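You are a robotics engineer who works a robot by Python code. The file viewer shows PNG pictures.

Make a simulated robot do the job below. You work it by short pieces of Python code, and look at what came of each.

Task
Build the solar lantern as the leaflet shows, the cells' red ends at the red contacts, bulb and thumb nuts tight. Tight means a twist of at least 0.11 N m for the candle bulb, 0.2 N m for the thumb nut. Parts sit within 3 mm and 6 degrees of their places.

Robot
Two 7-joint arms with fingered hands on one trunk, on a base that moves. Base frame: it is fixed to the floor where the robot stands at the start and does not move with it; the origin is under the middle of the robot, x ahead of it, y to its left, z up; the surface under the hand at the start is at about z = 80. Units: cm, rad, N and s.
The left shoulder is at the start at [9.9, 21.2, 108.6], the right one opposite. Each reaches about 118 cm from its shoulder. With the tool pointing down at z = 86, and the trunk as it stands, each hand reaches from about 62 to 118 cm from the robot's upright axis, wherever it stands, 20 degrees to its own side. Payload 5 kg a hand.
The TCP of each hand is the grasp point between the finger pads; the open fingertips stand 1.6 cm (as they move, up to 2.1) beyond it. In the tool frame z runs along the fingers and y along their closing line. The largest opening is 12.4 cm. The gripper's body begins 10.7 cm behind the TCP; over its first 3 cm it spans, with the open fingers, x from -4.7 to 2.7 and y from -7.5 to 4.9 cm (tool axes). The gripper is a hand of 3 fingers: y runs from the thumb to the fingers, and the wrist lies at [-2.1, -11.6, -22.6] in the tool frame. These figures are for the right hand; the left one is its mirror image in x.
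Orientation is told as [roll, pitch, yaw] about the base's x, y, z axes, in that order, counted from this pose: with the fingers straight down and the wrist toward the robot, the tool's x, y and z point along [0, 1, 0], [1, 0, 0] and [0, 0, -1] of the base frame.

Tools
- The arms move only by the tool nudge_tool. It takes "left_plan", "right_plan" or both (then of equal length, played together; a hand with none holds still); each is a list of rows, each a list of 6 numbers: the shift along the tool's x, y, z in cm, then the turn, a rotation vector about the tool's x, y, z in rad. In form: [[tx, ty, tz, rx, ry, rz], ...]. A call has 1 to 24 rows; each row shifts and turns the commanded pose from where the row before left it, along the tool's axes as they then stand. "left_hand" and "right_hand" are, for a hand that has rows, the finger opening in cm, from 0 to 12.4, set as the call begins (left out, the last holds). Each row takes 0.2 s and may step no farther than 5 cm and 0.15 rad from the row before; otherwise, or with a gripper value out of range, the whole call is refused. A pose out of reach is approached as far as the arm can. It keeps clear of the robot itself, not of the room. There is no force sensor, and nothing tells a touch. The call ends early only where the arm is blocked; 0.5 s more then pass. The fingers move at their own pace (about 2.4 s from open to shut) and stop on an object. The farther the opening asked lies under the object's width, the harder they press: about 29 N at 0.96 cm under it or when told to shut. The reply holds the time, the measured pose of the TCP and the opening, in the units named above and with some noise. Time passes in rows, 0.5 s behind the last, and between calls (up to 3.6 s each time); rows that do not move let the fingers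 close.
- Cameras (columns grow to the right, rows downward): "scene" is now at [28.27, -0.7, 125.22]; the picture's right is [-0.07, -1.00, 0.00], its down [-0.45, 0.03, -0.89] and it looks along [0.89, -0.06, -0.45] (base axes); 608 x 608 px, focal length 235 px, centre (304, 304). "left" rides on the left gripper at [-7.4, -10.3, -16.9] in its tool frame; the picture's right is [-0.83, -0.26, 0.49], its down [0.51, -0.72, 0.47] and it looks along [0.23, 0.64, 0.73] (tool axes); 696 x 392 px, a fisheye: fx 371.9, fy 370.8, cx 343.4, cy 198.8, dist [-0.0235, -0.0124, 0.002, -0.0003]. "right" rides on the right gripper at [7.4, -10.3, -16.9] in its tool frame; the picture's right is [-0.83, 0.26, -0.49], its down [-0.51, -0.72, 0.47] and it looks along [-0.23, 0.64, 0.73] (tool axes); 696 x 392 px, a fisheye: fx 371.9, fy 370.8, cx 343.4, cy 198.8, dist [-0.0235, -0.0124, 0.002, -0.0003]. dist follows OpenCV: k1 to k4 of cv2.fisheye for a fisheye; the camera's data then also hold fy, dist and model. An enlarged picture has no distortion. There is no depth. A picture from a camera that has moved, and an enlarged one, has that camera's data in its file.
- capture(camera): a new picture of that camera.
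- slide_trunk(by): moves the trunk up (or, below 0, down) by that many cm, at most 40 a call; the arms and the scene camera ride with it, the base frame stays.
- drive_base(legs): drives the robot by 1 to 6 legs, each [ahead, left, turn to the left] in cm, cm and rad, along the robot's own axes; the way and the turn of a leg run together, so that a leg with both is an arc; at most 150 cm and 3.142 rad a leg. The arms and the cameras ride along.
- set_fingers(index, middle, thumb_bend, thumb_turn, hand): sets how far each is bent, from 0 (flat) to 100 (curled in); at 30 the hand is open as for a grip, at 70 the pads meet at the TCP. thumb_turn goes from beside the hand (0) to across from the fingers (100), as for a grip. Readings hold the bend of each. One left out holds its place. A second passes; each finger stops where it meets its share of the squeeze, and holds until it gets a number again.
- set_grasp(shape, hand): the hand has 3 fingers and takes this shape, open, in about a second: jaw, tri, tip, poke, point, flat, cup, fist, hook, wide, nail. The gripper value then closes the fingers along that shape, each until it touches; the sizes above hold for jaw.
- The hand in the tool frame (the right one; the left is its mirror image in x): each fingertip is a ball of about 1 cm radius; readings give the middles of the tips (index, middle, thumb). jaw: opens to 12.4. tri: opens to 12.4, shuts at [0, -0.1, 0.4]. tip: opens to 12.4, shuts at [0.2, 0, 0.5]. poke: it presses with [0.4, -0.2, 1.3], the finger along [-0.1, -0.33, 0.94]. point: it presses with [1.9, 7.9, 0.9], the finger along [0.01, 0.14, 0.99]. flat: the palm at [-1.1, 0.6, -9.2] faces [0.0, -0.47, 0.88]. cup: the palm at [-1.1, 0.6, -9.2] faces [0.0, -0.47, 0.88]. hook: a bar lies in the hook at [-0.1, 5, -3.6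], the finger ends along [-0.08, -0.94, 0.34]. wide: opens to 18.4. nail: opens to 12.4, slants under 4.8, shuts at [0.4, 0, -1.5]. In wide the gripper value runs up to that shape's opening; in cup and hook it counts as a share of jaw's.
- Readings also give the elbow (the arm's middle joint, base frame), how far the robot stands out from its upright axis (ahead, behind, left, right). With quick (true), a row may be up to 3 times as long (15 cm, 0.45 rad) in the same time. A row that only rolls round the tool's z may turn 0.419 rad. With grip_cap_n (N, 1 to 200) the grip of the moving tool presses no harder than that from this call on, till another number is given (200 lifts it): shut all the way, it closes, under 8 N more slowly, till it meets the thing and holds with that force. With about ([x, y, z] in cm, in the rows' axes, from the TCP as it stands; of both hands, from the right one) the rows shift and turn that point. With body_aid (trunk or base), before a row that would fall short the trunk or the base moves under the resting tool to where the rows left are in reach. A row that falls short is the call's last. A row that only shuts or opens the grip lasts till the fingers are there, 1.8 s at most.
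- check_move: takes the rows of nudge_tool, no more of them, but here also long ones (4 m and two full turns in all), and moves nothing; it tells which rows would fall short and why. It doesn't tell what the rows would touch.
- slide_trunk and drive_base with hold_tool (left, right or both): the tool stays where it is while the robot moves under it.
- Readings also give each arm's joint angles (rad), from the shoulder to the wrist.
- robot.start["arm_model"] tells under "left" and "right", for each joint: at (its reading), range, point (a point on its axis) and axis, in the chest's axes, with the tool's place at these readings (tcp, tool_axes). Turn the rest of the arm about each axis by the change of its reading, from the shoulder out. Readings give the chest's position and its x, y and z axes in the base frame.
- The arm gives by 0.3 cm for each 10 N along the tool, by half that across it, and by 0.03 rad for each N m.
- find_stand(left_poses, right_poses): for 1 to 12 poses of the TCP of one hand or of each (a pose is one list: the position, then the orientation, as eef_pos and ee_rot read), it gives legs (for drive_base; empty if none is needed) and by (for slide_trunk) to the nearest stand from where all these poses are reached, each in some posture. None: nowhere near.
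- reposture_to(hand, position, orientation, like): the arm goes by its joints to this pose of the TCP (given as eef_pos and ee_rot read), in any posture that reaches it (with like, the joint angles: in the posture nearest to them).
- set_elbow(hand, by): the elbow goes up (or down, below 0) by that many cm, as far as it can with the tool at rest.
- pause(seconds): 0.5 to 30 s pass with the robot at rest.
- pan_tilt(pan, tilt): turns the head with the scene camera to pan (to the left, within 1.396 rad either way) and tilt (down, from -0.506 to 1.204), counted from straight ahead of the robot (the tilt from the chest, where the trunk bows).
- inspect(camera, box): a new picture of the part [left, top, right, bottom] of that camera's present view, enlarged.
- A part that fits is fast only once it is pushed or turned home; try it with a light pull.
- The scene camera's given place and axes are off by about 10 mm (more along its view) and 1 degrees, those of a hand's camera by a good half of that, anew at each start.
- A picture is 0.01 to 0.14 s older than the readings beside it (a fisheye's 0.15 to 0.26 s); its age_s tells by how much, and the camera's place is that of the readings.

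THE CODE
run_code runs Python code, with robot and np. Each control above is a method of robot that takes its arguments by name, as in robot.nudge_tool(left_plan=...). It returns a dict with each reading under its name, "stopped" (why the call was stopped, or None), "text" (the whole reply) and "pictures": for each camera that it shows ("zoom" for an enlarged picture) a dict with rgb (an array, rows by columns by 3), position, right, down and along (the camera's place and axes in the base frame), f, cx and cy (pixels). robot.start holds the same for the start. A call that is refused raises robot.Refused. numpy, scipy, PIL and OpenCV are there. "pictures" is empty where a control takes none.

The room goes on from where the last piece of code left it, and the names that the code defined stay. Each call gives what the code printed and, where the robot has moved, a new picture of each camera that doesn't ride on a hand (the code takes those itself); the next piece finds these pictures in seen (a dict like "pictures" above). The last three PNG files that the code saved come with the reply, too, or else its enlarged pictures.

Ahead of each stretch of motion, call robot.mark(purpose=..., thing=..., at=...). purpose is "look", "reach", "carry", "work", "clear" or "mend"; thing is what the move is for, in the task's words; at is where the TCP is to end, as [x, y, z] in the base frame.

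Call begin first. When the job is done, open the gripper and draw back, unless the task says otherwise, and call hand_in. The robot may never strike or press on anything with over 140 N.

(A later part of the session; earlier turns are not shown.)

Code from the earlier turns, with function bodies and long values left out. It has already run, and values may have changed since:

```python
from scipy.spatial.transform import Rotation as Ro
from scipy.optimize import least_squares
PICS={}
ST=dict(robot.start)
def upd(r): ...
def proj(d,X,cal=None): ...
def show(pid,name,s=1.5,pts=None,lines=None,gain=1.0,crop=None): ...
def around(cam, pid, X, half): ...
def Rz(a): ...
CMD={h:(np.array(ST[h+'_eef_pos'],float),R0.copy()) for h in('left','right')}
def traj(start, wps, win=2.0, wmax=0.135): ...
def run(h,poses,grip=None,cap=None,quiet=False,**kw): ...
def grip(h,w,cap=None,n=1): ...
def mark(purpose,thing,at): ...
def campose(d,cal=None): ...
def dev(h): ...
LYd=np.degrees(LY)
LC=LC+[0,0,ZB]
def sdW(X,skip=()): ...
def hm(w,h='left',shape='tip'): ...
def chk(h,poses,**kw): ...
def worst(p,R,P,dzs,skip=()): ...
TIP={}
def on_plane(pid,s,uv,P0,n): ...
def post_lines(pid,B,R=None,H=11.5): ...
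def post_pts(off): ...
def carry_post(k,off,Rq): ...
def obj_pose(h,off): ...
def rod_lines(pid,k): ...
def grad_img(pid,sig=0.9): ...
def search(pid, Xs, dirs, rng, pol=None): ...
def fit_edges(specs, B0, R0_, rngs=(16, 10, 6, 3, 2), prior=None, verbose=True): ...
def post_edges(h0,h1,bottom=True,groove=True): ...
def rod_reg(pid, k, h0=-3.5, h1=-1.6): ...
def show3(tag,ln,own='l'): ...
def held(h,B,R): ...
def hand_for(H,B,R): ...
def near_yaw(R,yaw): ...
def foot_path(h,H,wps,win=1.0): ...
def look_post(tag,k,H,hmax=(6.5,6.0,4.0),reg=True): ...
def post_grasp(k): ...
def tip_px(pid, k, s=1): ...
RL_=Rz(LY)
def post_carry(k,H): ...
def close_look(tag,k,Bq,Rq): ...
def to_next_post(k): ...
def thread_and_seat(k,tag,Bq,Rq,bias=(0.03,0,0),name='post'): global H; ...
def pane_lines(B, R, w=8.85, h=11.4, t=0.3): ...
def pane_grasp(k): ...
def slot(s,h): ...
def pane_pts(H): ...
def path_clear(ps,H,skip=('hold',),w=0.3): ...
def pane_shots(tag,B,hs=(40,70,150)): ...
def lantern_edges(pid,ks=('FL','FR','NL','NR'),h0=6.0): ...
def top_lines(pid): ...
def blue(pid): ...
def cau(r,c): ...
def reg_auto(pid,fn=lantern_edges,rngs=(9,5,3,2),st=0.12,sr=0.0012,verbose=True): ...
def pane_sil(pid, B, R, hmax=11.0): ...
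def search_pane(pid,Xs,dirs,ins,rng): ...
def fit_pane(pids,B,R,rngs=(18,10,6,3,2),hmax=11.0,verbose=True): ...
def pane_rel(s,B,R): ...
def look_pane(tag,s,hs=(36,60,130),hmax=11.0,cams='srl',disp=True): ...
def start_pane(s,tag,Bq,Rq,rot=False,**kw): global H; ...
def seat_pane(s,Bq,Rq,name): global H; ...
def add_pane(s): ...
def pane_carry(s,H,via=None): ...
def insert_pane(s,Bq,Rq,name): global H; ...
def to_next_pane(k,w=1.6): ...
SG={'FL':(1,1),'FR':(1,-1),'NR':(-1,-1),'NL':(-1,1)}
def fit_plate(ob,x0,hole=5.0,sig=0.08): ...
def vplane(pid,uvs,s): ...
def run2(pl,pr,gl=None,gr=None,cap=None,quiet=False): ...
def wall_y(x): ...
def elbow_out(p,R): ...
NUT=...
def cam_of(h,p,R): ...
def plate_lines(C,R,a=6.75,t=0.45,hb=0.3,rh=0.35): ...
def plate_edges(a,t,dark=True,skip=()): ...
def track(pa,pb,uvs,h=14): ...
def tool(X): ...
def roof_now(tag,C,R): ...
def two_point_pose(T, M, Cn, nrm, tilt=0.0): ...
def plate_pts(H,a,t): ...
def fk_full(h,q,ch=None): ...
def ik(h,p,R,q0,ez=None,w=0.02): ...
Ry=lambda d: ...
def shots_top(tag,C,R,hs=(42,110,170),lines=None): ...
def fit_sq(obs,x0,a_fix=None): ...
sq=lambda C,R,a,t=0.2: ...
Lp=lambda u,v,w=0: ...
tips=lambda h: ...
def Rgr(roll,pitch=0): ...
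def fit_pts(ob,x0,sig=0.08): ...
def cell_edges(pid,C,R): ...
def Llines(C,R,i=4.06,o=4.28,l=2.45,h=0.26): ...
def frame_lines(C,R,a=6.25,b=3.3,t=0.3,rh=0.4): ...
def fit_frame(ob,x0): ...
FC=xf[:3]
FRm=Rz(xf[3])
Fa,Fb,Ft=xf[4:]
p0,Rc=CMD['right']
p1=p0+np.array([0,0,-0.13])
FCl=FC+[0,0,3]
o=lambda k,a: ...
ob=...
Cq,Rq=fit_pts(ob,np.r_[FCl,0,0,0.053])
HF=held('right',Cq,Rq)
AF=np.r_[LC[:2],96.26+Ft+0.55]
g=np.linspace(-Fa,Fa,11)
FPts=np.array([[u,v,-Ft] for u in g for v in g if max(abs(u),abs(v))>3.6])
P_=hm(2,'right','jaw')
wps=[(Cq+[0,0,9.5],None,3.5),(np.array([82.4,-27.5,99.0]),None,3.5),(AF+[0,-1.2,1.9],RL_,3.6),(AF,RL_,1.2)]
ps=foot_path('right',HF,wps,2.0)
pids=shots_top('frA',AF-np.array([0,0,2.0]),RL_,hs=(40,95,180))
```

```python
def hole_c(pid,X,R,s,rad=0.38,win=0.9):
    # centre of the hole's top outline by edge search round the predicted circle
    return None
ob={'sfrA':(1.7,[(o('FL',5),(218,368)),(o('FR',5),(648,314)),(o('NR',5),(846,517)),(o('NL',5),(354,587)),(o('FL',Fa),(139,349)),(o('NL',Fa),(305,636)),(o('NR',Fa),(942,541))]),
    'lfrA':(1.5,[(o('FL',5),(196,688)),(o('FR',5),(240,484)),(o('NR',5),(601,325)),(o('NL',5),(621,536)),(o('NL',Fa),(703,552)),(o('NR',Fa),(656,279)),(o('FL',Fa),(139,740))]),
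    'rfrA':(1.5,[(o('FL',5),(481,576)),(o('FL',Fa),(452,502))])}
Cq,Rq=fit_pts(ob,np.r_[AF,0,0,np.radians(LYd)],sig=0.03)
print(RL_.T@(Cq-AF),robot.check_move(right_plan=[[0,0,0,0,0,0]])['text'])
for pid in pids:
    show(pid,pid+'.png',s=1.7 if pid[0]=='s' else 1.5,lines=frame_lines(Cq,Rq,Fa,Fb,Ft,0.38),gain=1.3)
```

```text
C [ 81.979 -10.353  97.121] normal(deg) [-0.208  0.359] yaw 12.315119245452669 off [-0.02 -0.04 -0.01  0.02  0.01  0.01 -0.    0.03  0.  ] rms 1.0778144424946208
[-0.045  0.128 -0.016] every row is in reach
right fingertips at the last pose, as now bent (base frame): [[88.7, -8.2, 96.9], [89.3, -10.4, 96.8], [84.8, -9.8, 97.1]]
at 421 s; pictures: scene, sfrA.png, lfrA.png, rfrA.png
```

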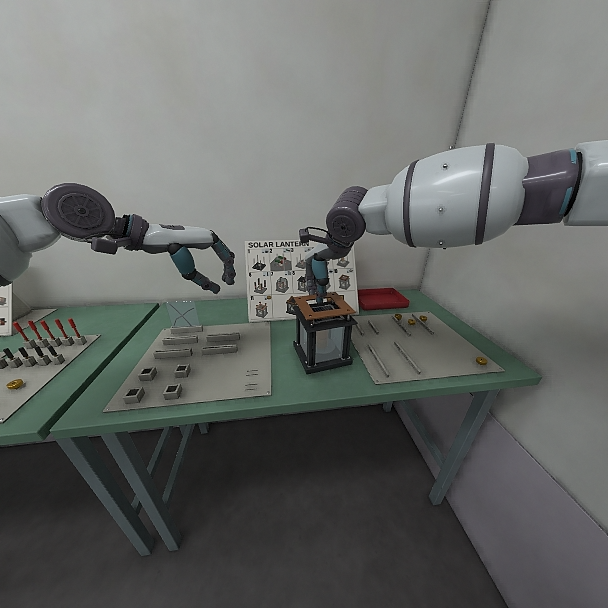

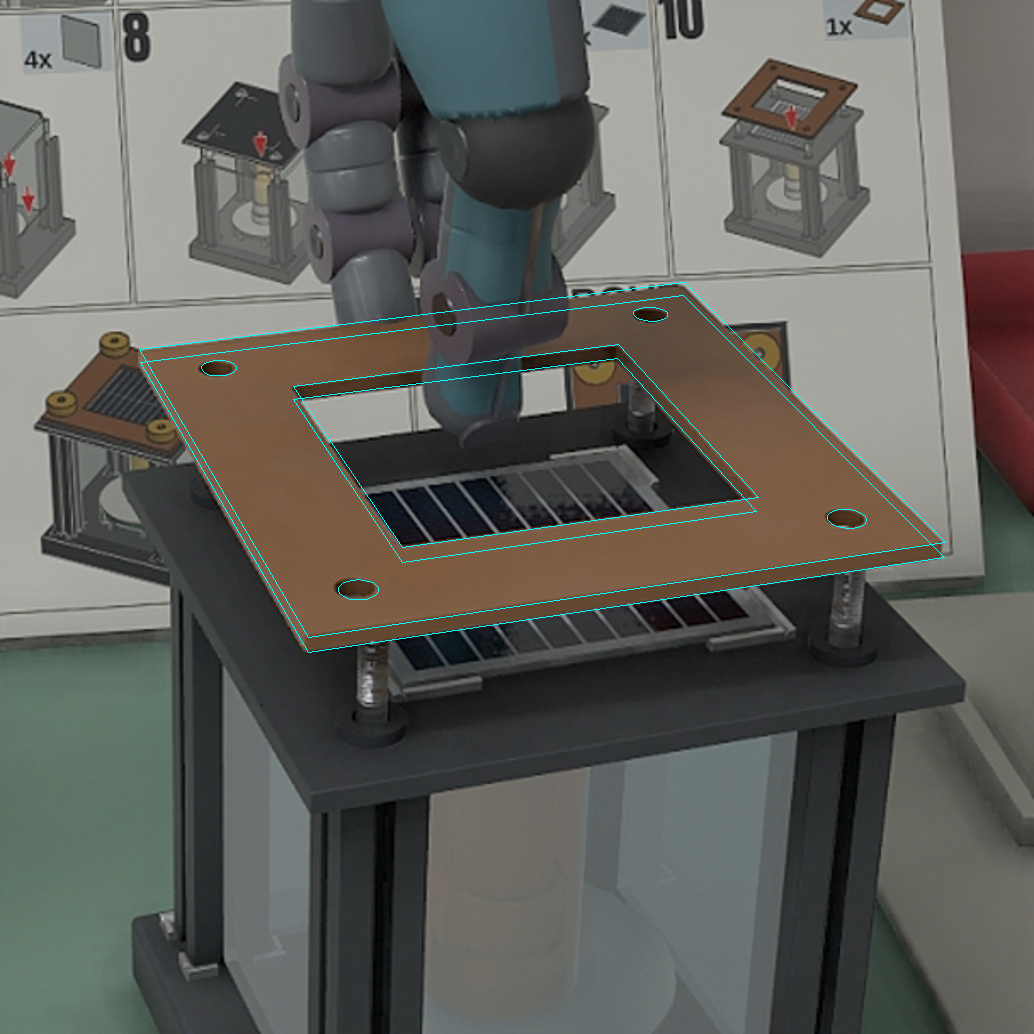

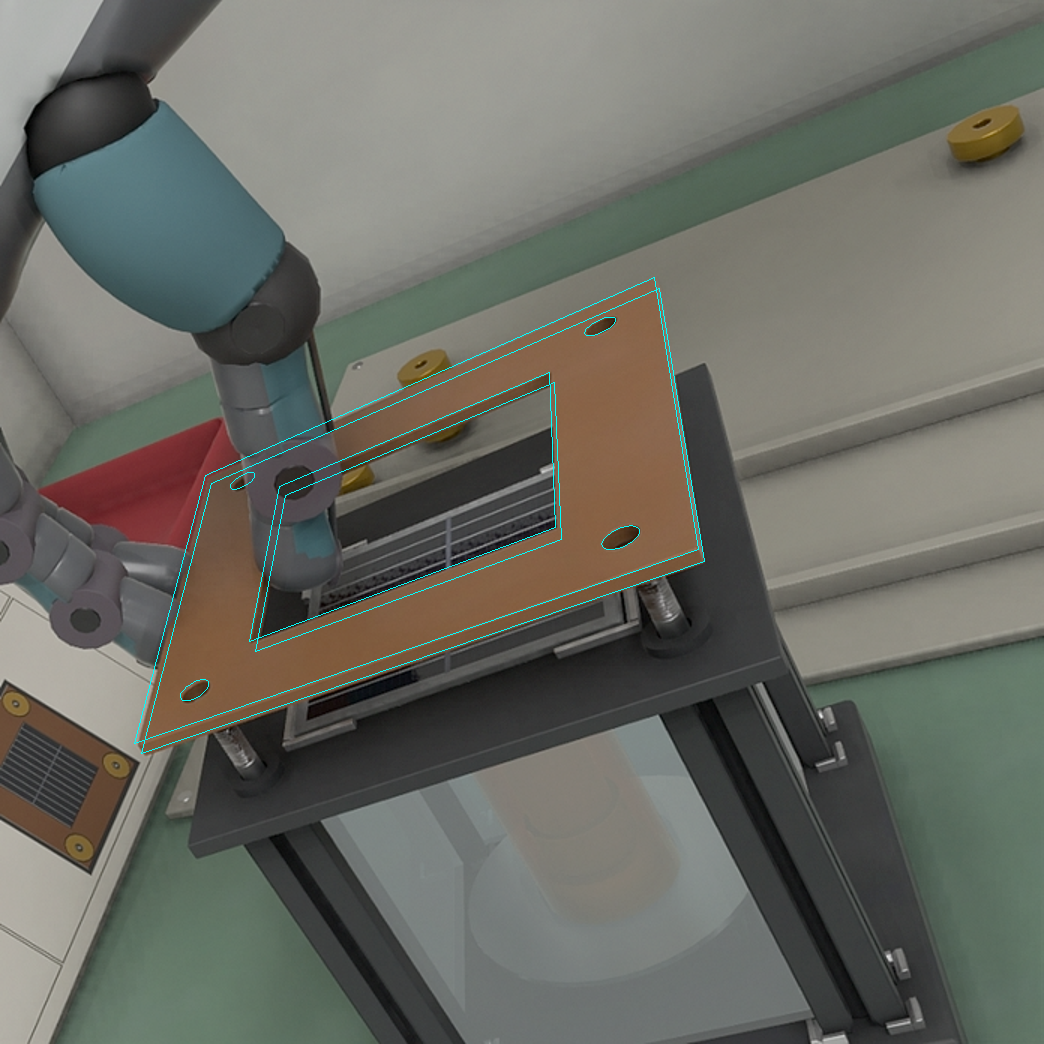

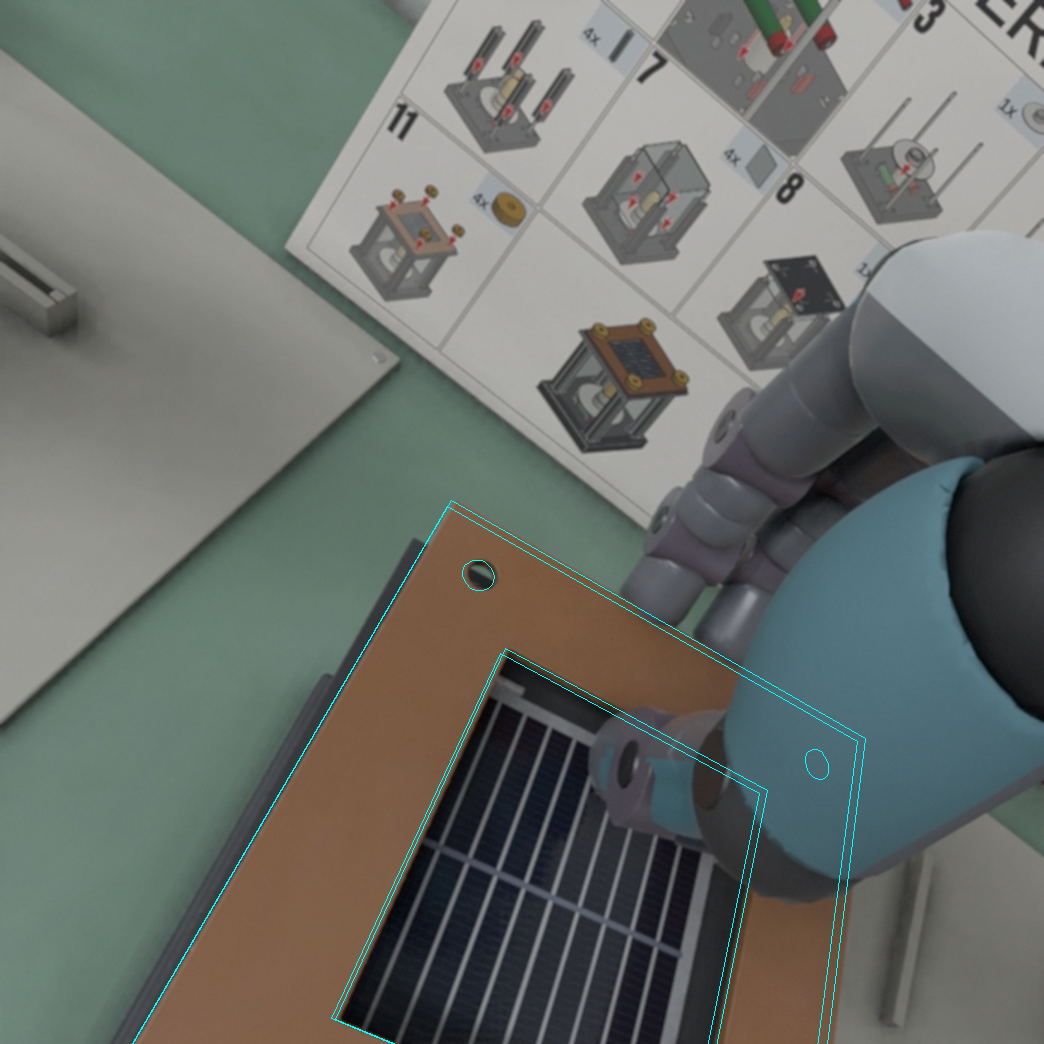

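```python
def brown(pid):
    a=PICS[pid]['rgb'].astype(float); return (a[...,0]-a[...,2])/(a.sum(-1)+30)
from scipy.ndimage import map_coordinates, gaussian_filter
def fit_frame_col(pids,C,R,rngs=(14,8,4,2),verbose=True):
    ims={p:gaussian_filter(brown(p),1.0) for p in pids}
    for rng in rngs:
        data=[]
        for pid in pids:
            oc=R.T@(campose(PICS[pid])[0]-C)
            for a,sgn in((Fa,1),(Fb,-1)):
                for ax in(0,1):
                    for sg in(-1,1):
                        facing=sgn*(sg*oc[ax]-a)>0; w=-Ft if facing else 0
                        ss=np.linspace(-a+0.3,a-0.3,24); L=np.zeros((24,3)); L[:,ax]=sg*a; L[:,1-ax]=ss; L[:,2]=w
                        out=np.zeros(3); out[ax]=sg*sgn; al=np.zeros(3); al[1-ax]=1
                        q=proj(pid,C+L@R.T); t=proj(pid,C+(L+al*0.1)@R.T)-q; t/=np.linalg.norm(t,axis=1)[:,None]; n=np.c_[t[:,1],-t[:,0]]
                        n*=np.sign(np.sum((proj(pid,C+(L+out*0.1)@R.T)-q)*n,1))[:,None]
                        ds=np.arange(-rng-2,rng+2.01,0.25); P=q[:,None]+ds[None,:,None]*n[:,None]-0.5
                        v=map_coordinates(ims[pid],[P[...,1],P[...,0]],order=1,cval=np.nan); g=v[:,:-8]-v[:,8:]; g=np.nan_to_num(g)
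                        j=g.argmax(1); m=g.max(1)>0.04; u=q+ds[j+4][:,None]*n
                        data.append((pid,L[m],u[m],n[m]))
        def f(x):
            R2=Ro.from_rotvec(x[3:]).as_matrix()@R
            return np.concatenate([np.sum((proj(pid,C+x[:3]+L@R2.T)-u)*n,1) for pid,L,u,n in data if len(L)]+[x[:3]*[1,1,30 if len(pids)==1 else 1],x[3:]*[600 if len(pids)==1 else 1,600 if len(pids)==1 else 1,1]])
        q=least_squares(f,np.zeros(6),loss='cauchy',f_scale=max(0.6,rng/5)); C=C+q.x[:3]; R=Ro.from_rotvec(q.x[3:]).as_matrix()@R
    if verbose: print(pids,'local',RL_.T@(C-np.r_[LC[:2],0]),'tilt',np.round(np.degrees(R[:2,2]),2),'dyaw',round(np.degrees(np.arctan2(R[1,0],R[0,0]))-LYd,2),'n',len(q.fun),'med',np.median(np.abs(q.fun)).round(2))
    return C,R
for p in pids: fit_frame_col([p],Cq,Rq); print('  age',PICS[p].get('age_s'))
r=upd(robot.pause(seconds=0.5)); print(ST['right_fingertips'])
pids2=shots_top('frB',AF-np.array([0,0,2.0]),RL_,hs=(40,95,180))
for p in pids2: fit_frame_col([p],Cq,Rq)
```

```text
['sfrA'] local [-0.081  0.241 97.148] tilt [0.04 0.41] dyaw -1.53 n 172 med 0.31
  age 0.045
['lfrA'] local [ 0.019 -0.048 96.977] tilt [0.17 0.62] dyaw -1.58 n 154 med 0.45
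  age 0.182
['rfrA'] local [-0.204  0.102 97.369] tilt [ 0.01 -0.82] dyaw -1.64 n 96 med 0.63
  age 0.244
[[0.75, 2.04, 0.5], [-1.61, 2.03, 0.46], [0.09, -2.21, 0.26]]
  reg sfrB [-0.043  0.031  0.034] [ 0.   -0.   -0.01] n 67 med 0.42
  reg lfrB [-0.095 -0.044 -0.037] [-0.    0.02 -0.03] n 53 med 0.38
  reg rfrB [ 0.021 -0.085  0.057] [-0.01 -0.01 -0.  ] n 19 med 0.58
['sfrB'] local [-0.089  0.244 97.174] tilt [0.05 0.38] dyaw -1.55 n 171 med 0.34
['lfrB'] local [ 0.032 -0.095 96.955] tilt [0.04 0.57] dyaw -1.55 n 156 med 0.49
['rfrB'] local [-0.214  0.064 97.432] tilt [ 0.   -0.89] dyaw -1.55 n 96 med 0.58
at 422 s; pictures: scene, 1618_zoom.png, 1620_zoom.png, 1622_zoom.png
```

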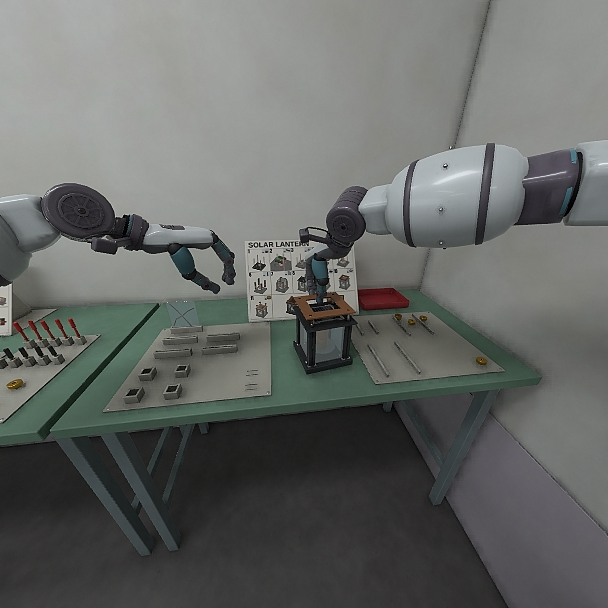

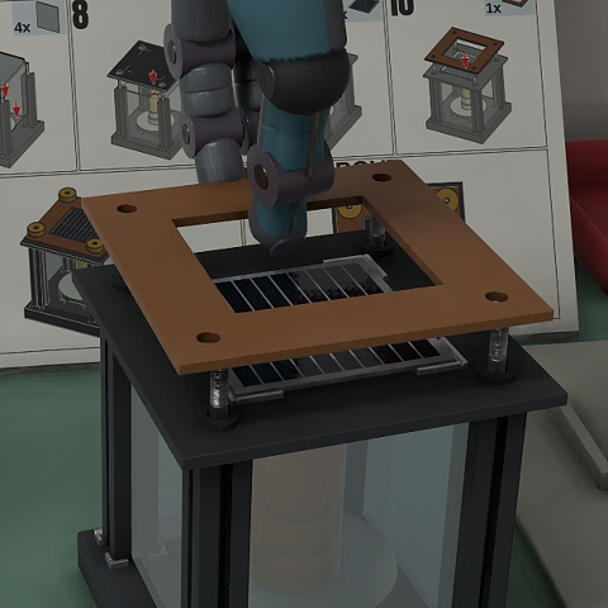

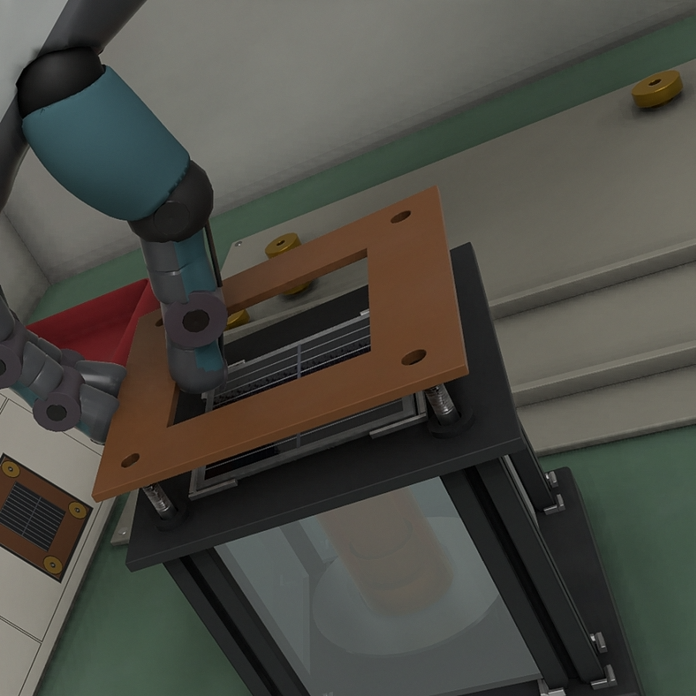

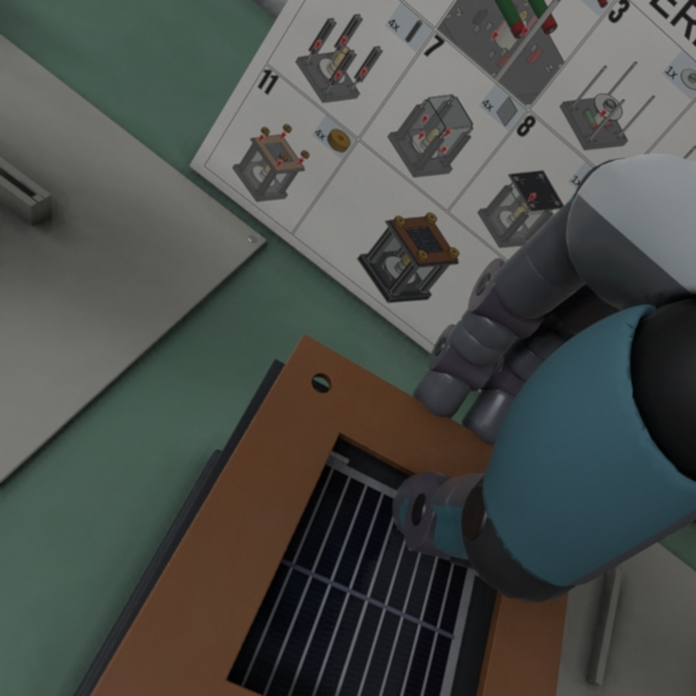

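```python
Cq,Rq=fit_frame_col(pids2[:2],Cq,Rq,rngs=(6,3,2))
HF=held('right',Cq,Rq)
AF2=np.r_[LC[:2],96.26+Ft+0.25]
Rw=Rz(np.radians(LYd)-np.arctan2(Rq[1,0],Rq[0,0]))@Rq
pe,Re=hand_for(HF,AF2,Rw)
ps=traj(CMD['right'],[(pe,Re,0.2)],1.0); print(len(ps))
r=run('right',ps+[ps[-1]]*2); dev('right'); print(ST['right_fingertips'])
pids2=shots_top('frC',AF-np.array([0,0,2.0]),RL_,hs=(40,95,180))
Cq,Rq=fit_frame_col(pids2[:2],AF2,Rw,rngs=(10,6,3,2))
for pid in pids2[:2]:
    show(pid,pid+'.png',s=1.7 if pid[0]=='s' else 1.5,lines=frame_lines(AF2,RL_,Fa,Fb,Ft,0.38),gain=1.3)
```

```text
['sfrB', 'lfrB'] local [-0.009  0.202 97.119] tilt [0.02 0.38] dyaw -1.42 n 321 med 0.73
3
right t 422.9 pos [87.   -9.43 96.97] err [ 0.101  0.017 -0.06 ] rot err(deg) [ 0.161 -0.024 -0.167] w 2.0 stopped None
  dev right [87.062 -9.491 97.053] off [ 0.163 -0.043  0.023] [ 0.178 -0.222 -0.214]
[[0.9, 1.91, 0.5], [-1.61, 2.03, 0.46], [-0.02, -2.27, 0.38]]
  reg sfrC [-0.046  0.032  0.031] [ 0.   -0.   -0.01] n 60 med 0.33
  reg lfrC [-0.104 -0.033  0.024] [-0.01  0.01 -0.05] n 61 med 0.42
  reg rfrC [0.092 0.103 0.002] [ 0.01 -0.01  0.01] n 22 med 0.43
['sfrC', 'lfrC'] local [-0.075 -0.083 96.865] tilt [0.23 0.32] dyaw 0.07 n 324 med 0.61
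at 423 s; pictures: scene, sfrC.png, lfrC.png
```

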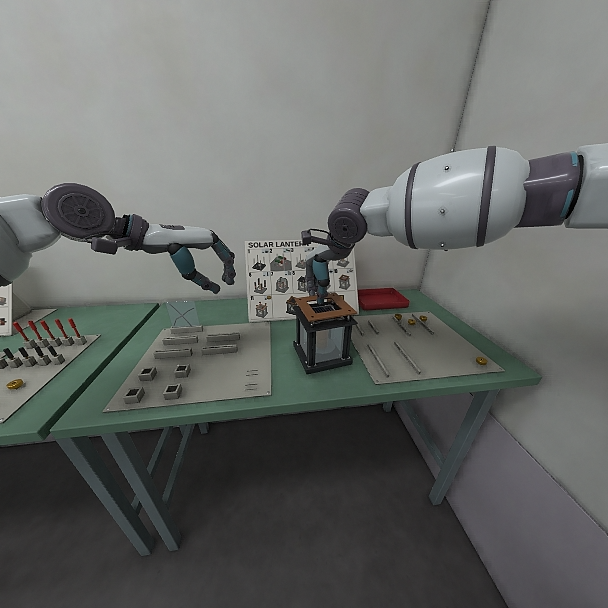

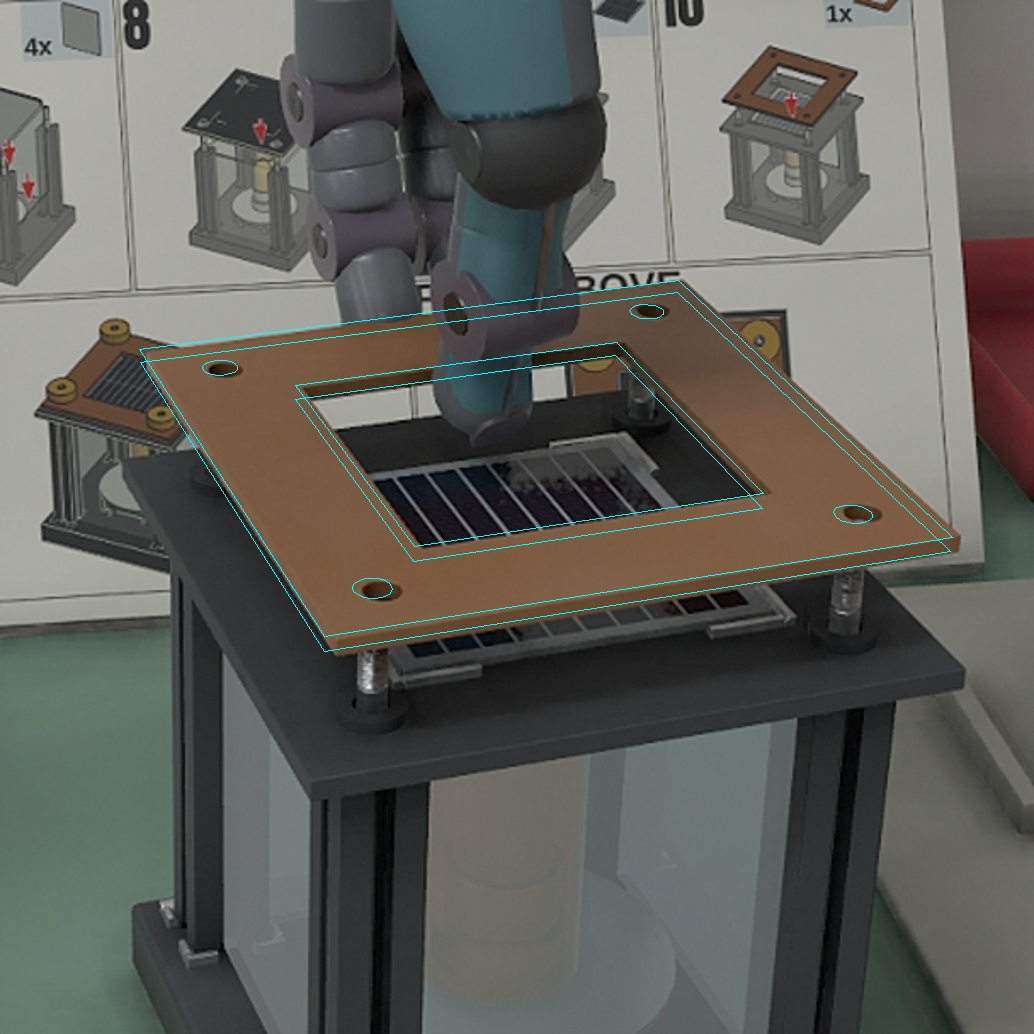

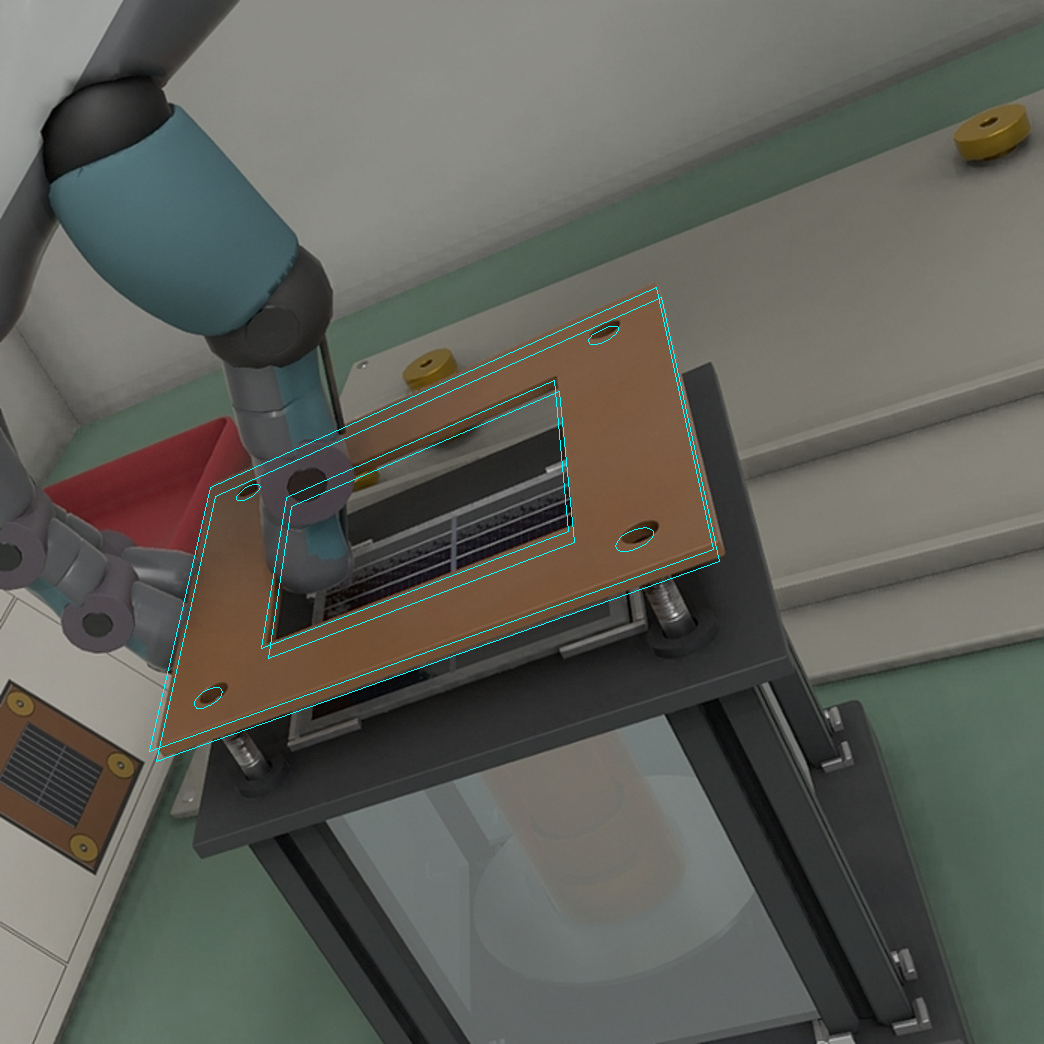

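```python
p0,Rc=CMD['right']; d=RL_@np.array([0.07,0.09,0]); dz=Cq[2]-95.75
ps=[(p0+d+np.array([0,0,-dz*s]),Rc) for s in(0.05,0.2,0.4,0.6,0.8,1.0)]
r=run('right',ps+[ps[-1]]); dev('right'); print(ST['right_fingertips'])
Cn=Cq+d-[0,0,dz]
pids2=shots_top('frD',AF-np.array([0,0,2.5]),RL_,hs=(36,85,180))
Cq2,Rq2=fit_frame_col(pids2[:2],Cn,Rq,rngs=(10,6,3,2))
for pid in pids2[:2]:
    show(pid,pid+'.png',s=1.7 if pid[0]=='s' else 1.5,gain=1.3)
```

```text
right t 424.4 pos [87.07 -9.46 96.07] err [ 0.124 -0.117  0.155] rot err(deg) [ 0.161 -0.024 -0.167] w 2.0 stopped None
  dev right [87.117 -9.352 95.928] off [ 0.171 -0.009  0.013] [ 0.322 -0.106 -0.234]
[[0.9, 1.91, 0.5], [-1.61, 2.03, 0.46], [-0.02, -2.27, 0.38]]
  reg sfrD [-0.02   0.027  0.167] [-0.   -0.05 -0.02] n 66 med 0.42
  reg lfrD [-0.081 -0.071  0.037] [-0.02  0.01 -0.01] n 53 med 0.33
  reg rfrD [-0.064 -0.08  -0.044] [-0.01  0.01 -0.01] n 14 med 0.45
['sfrD', 'lfrD'] local [ 0.043 -0.017 95.9  ] tilt [0.16 0.28] dyaw 0.41 n 324 med 0.75
at 424 s; pictures: scene, sfrD.png, lfrD.png
```

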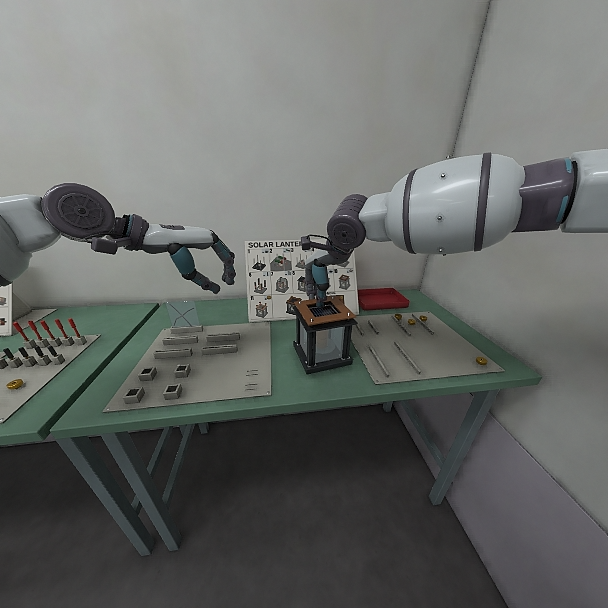

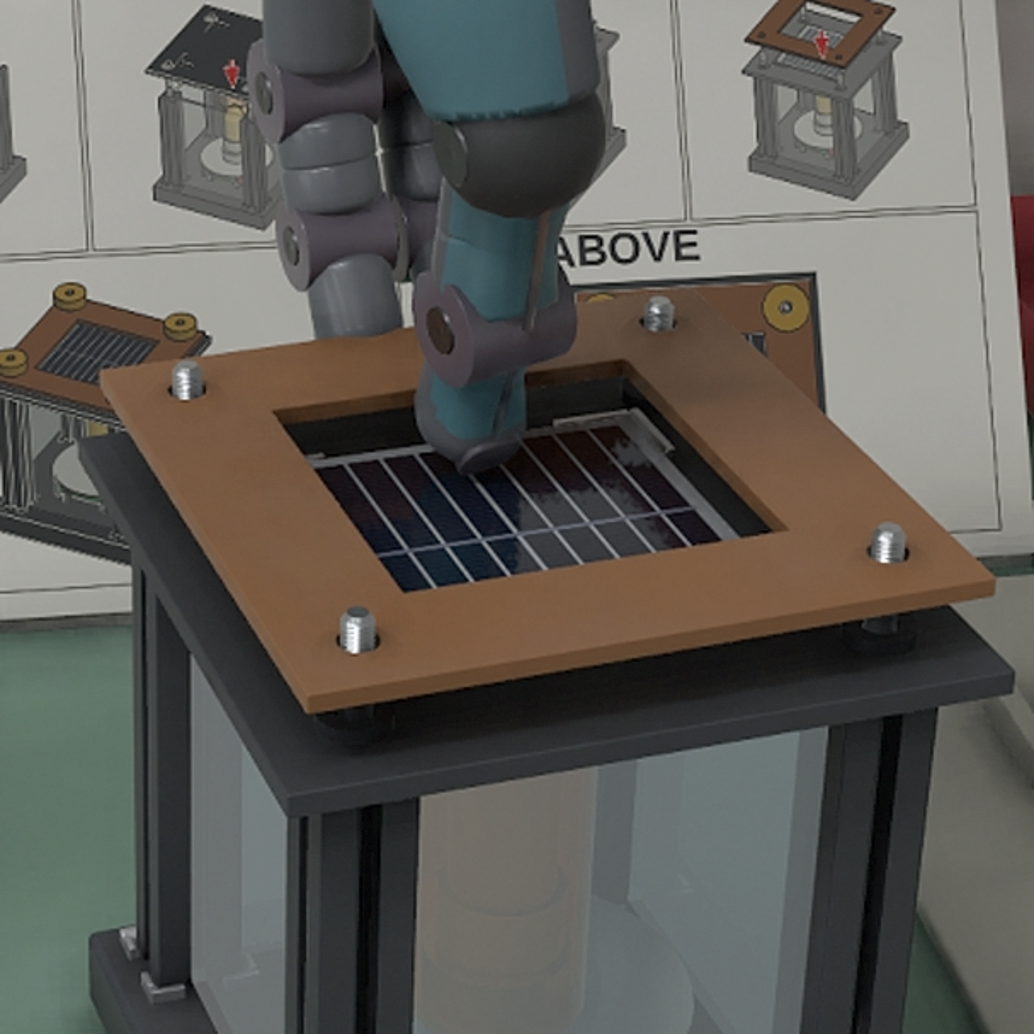

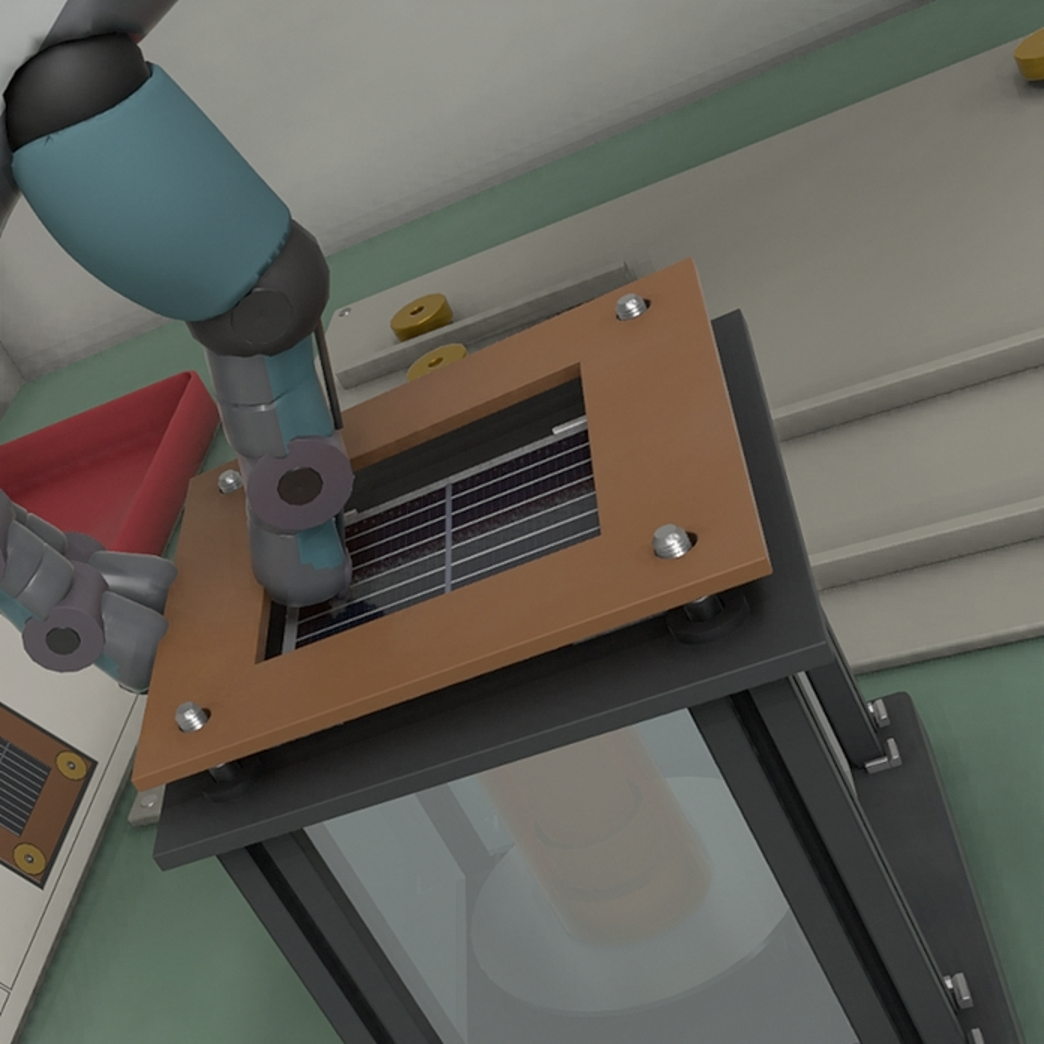

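```python
p0,Rc=CMD['right']
r=run('right',[(p0+[0,0,-0.25],Rc)]); 
mark('clear','frame',CMD['right'][0])
r=grip('right',4.0,None,2); dev('right')
Cn=np.r_[LC[:2],94.58]
pids2=shots_top('frE',AF-np.array([0,0,3]),RL_,hs=(36,85,180))
Cq2,Rq2=fit_frame_col(pids2[:2],Cn,RL_,rngs=(10,6,3,2))
for pid in pids2[:2]:
    show(pid,pid+'.png',s=1.7 if pid[0]=='s' else 1.5,gain=1.3)
```

```text
right t 424.8 pos [86.98 -9.27 95.96] err [0.034 0.073 0.295] rot err(deg) [ 0.161 -0.024 -0.167] w 2.01 stopped None
right t 426.7 pos [86.96 -9.25 95.95] err [0.014 0.093 0.285] rot err(deg) [ 0.284  0.185 -0.168] w 4.09 stopped None
  tips [[0.81, 2.94, 0.58], [-1.58, 2.98, 0.53], [0.0, -3.26, 0.45]] bend [57.0, 57.0, 56.0, 100.0]
  dev right [86.981 -9.438 95.688] off [ 0.035 -0.094  0.023] [ 0.181  0.144 -0.253]
  reg sfrE [-0.009  0.026  0.128] [ 0.   -0.04 -0.01] n 51 med 0.3
  reg lfrE [-0.09  -0.02  -0.015] [-0.    0.02 -0.03] n 41 med 0.27
  reg rfrE [ 0.055 -0.107  0.037] [-0.01 -0.01 -0.  ] n 16 med 0.45
['sfrE', 'lfrE'] local [-0.049 -0.052 94.746] tilt [0.29 0.49] dyaw -0.15 n 341 med 0.76
at 427 s; pictures: scene, sfrE.png, lfrE.png
```

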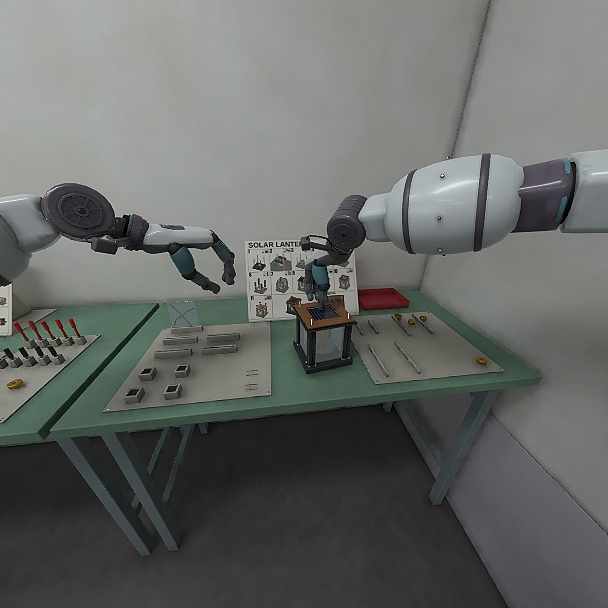

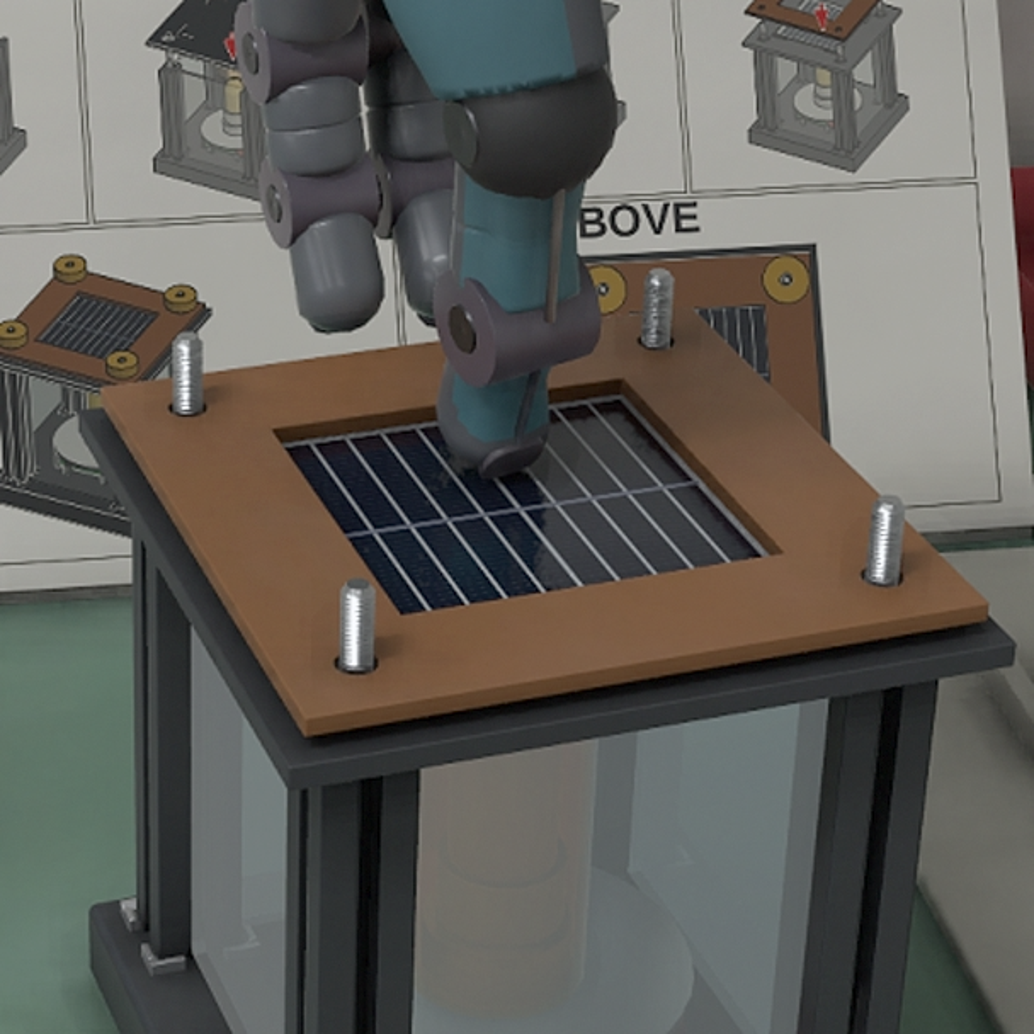

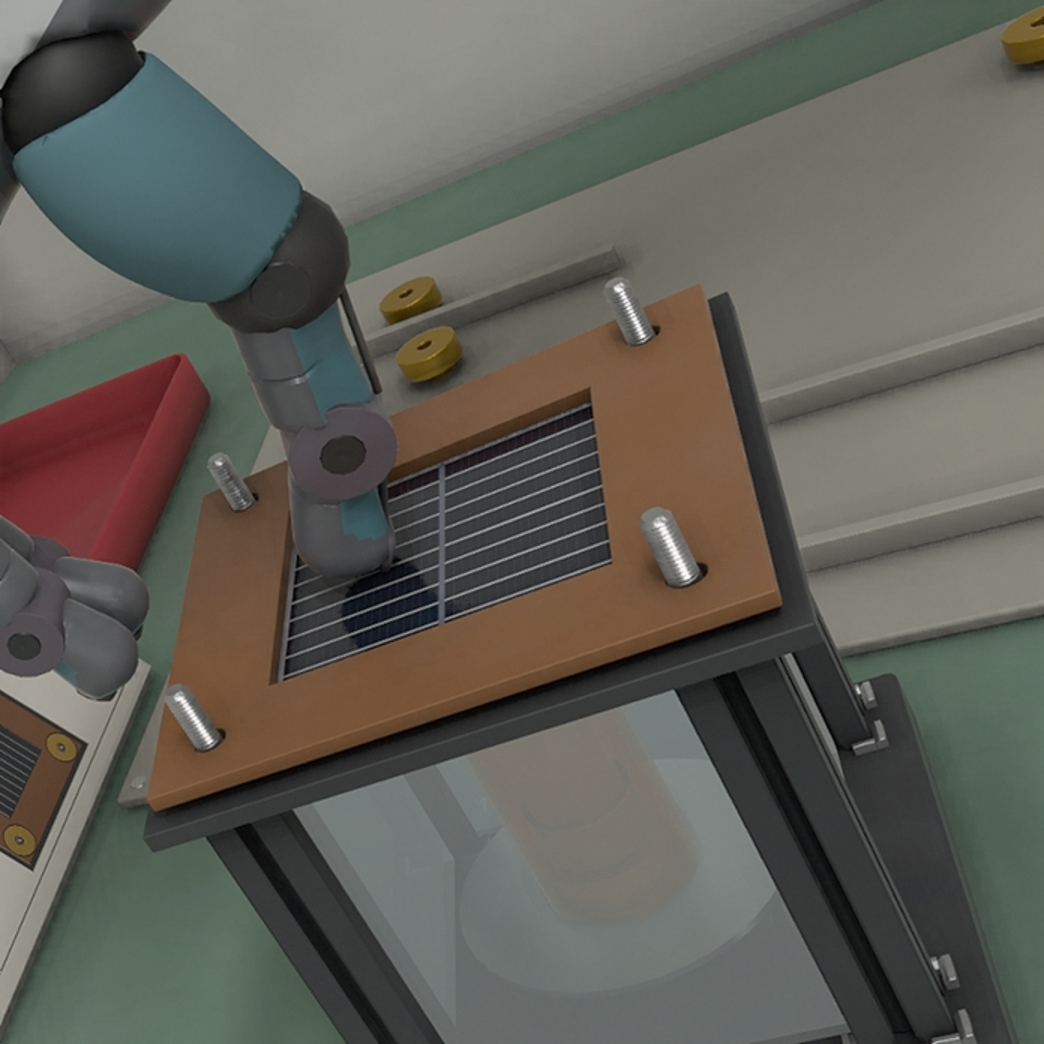

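```python
print(NUT)
around('scene','sn123',np.array([99,-46.3,81.3]),17); around('scene','sn4',np.array([75.2,-54.9,81.3]),10); around('left','ln4',np.array([75.2,-54.9,81.3]),12)
show('sn123','a.png',s=1.7,gain=1.4); show('sn4','b.png',s=1.2,gain=1.4); show('ln4','c.png',s=1.2,gain=1.4)
```

```text
{'1': array([101.26, -42.16,  81.85]), '2': array([ 97.12, -45.43,  81.85]), '3': array([ 99.  , -51.  ,  81.85]), '4': array([ 75.2 , -54.9 ,  81.85])}
at 427 s; pictures: a.png, b.png, c.png
```

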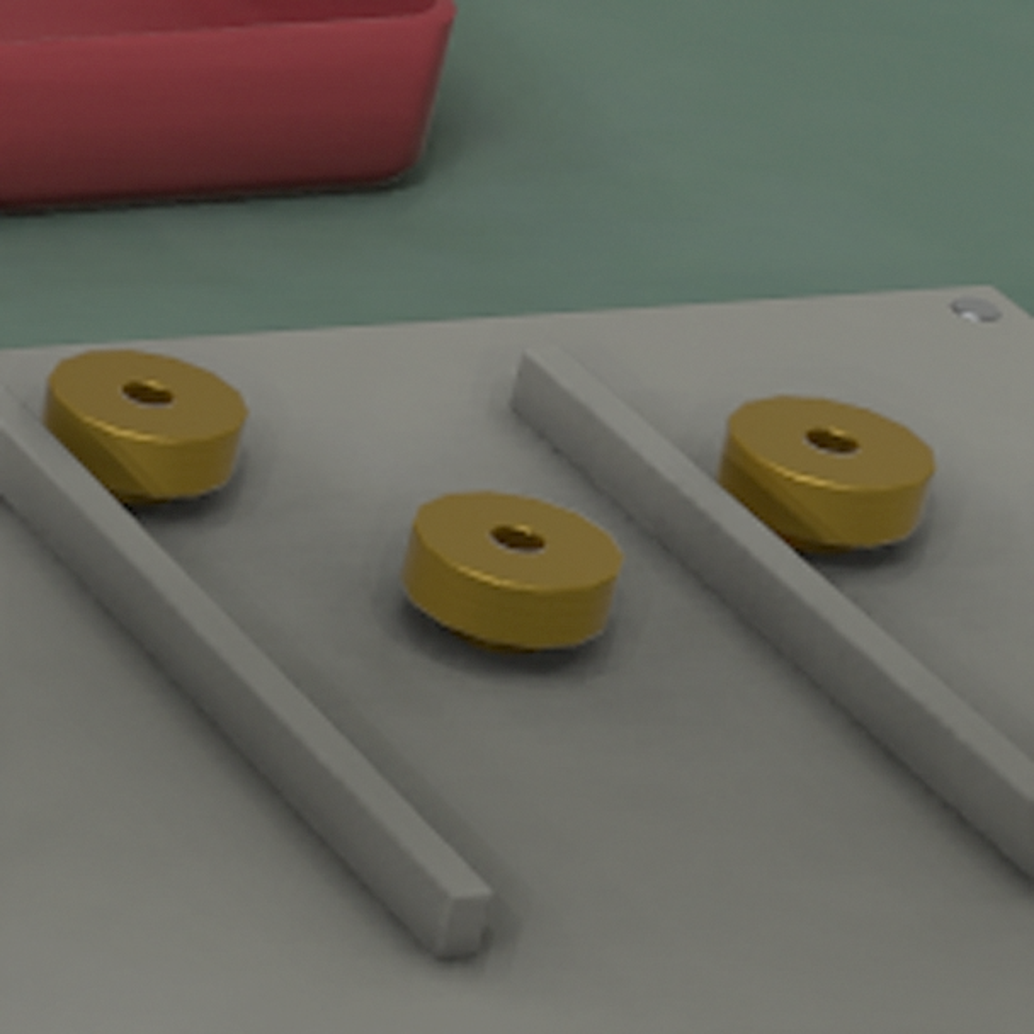

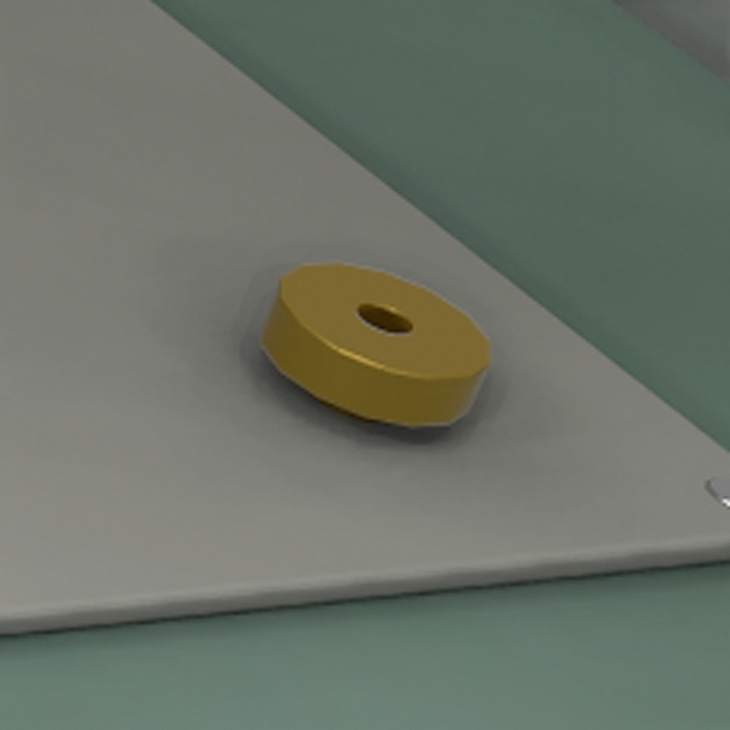

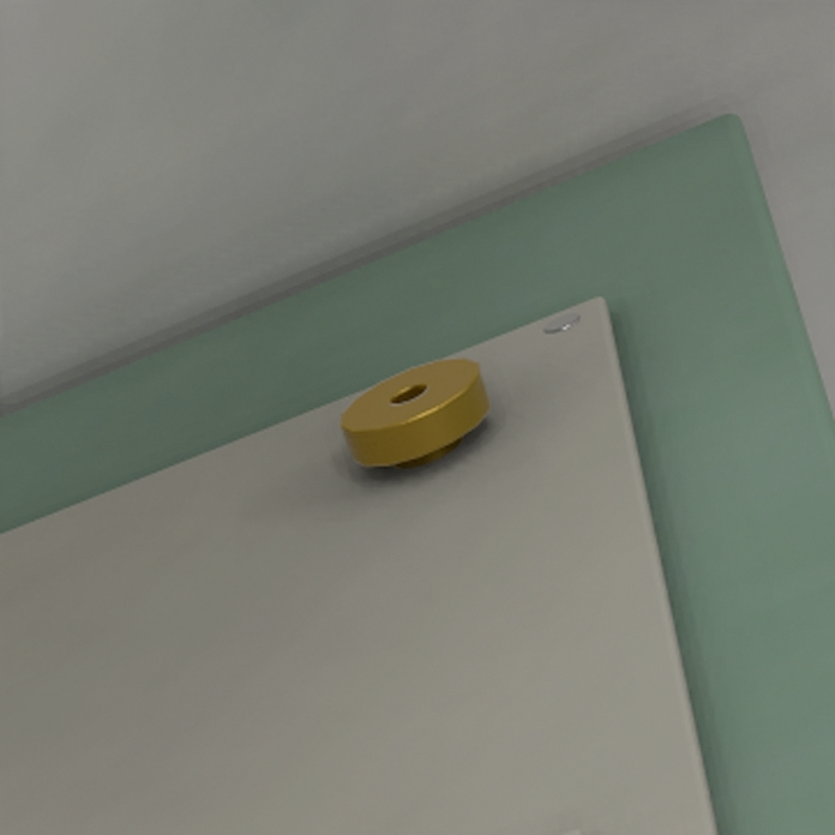

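```python
show('lx_nut23','a.png',s=1.4,gain=1.3); show('lx_nut4','b.png',s=1.2,gain=1.3); show('rw3','c.png',s=1.4,gain=1.3)
```

```text
at 427 s; pictures: a.png, b.png, c.png
```

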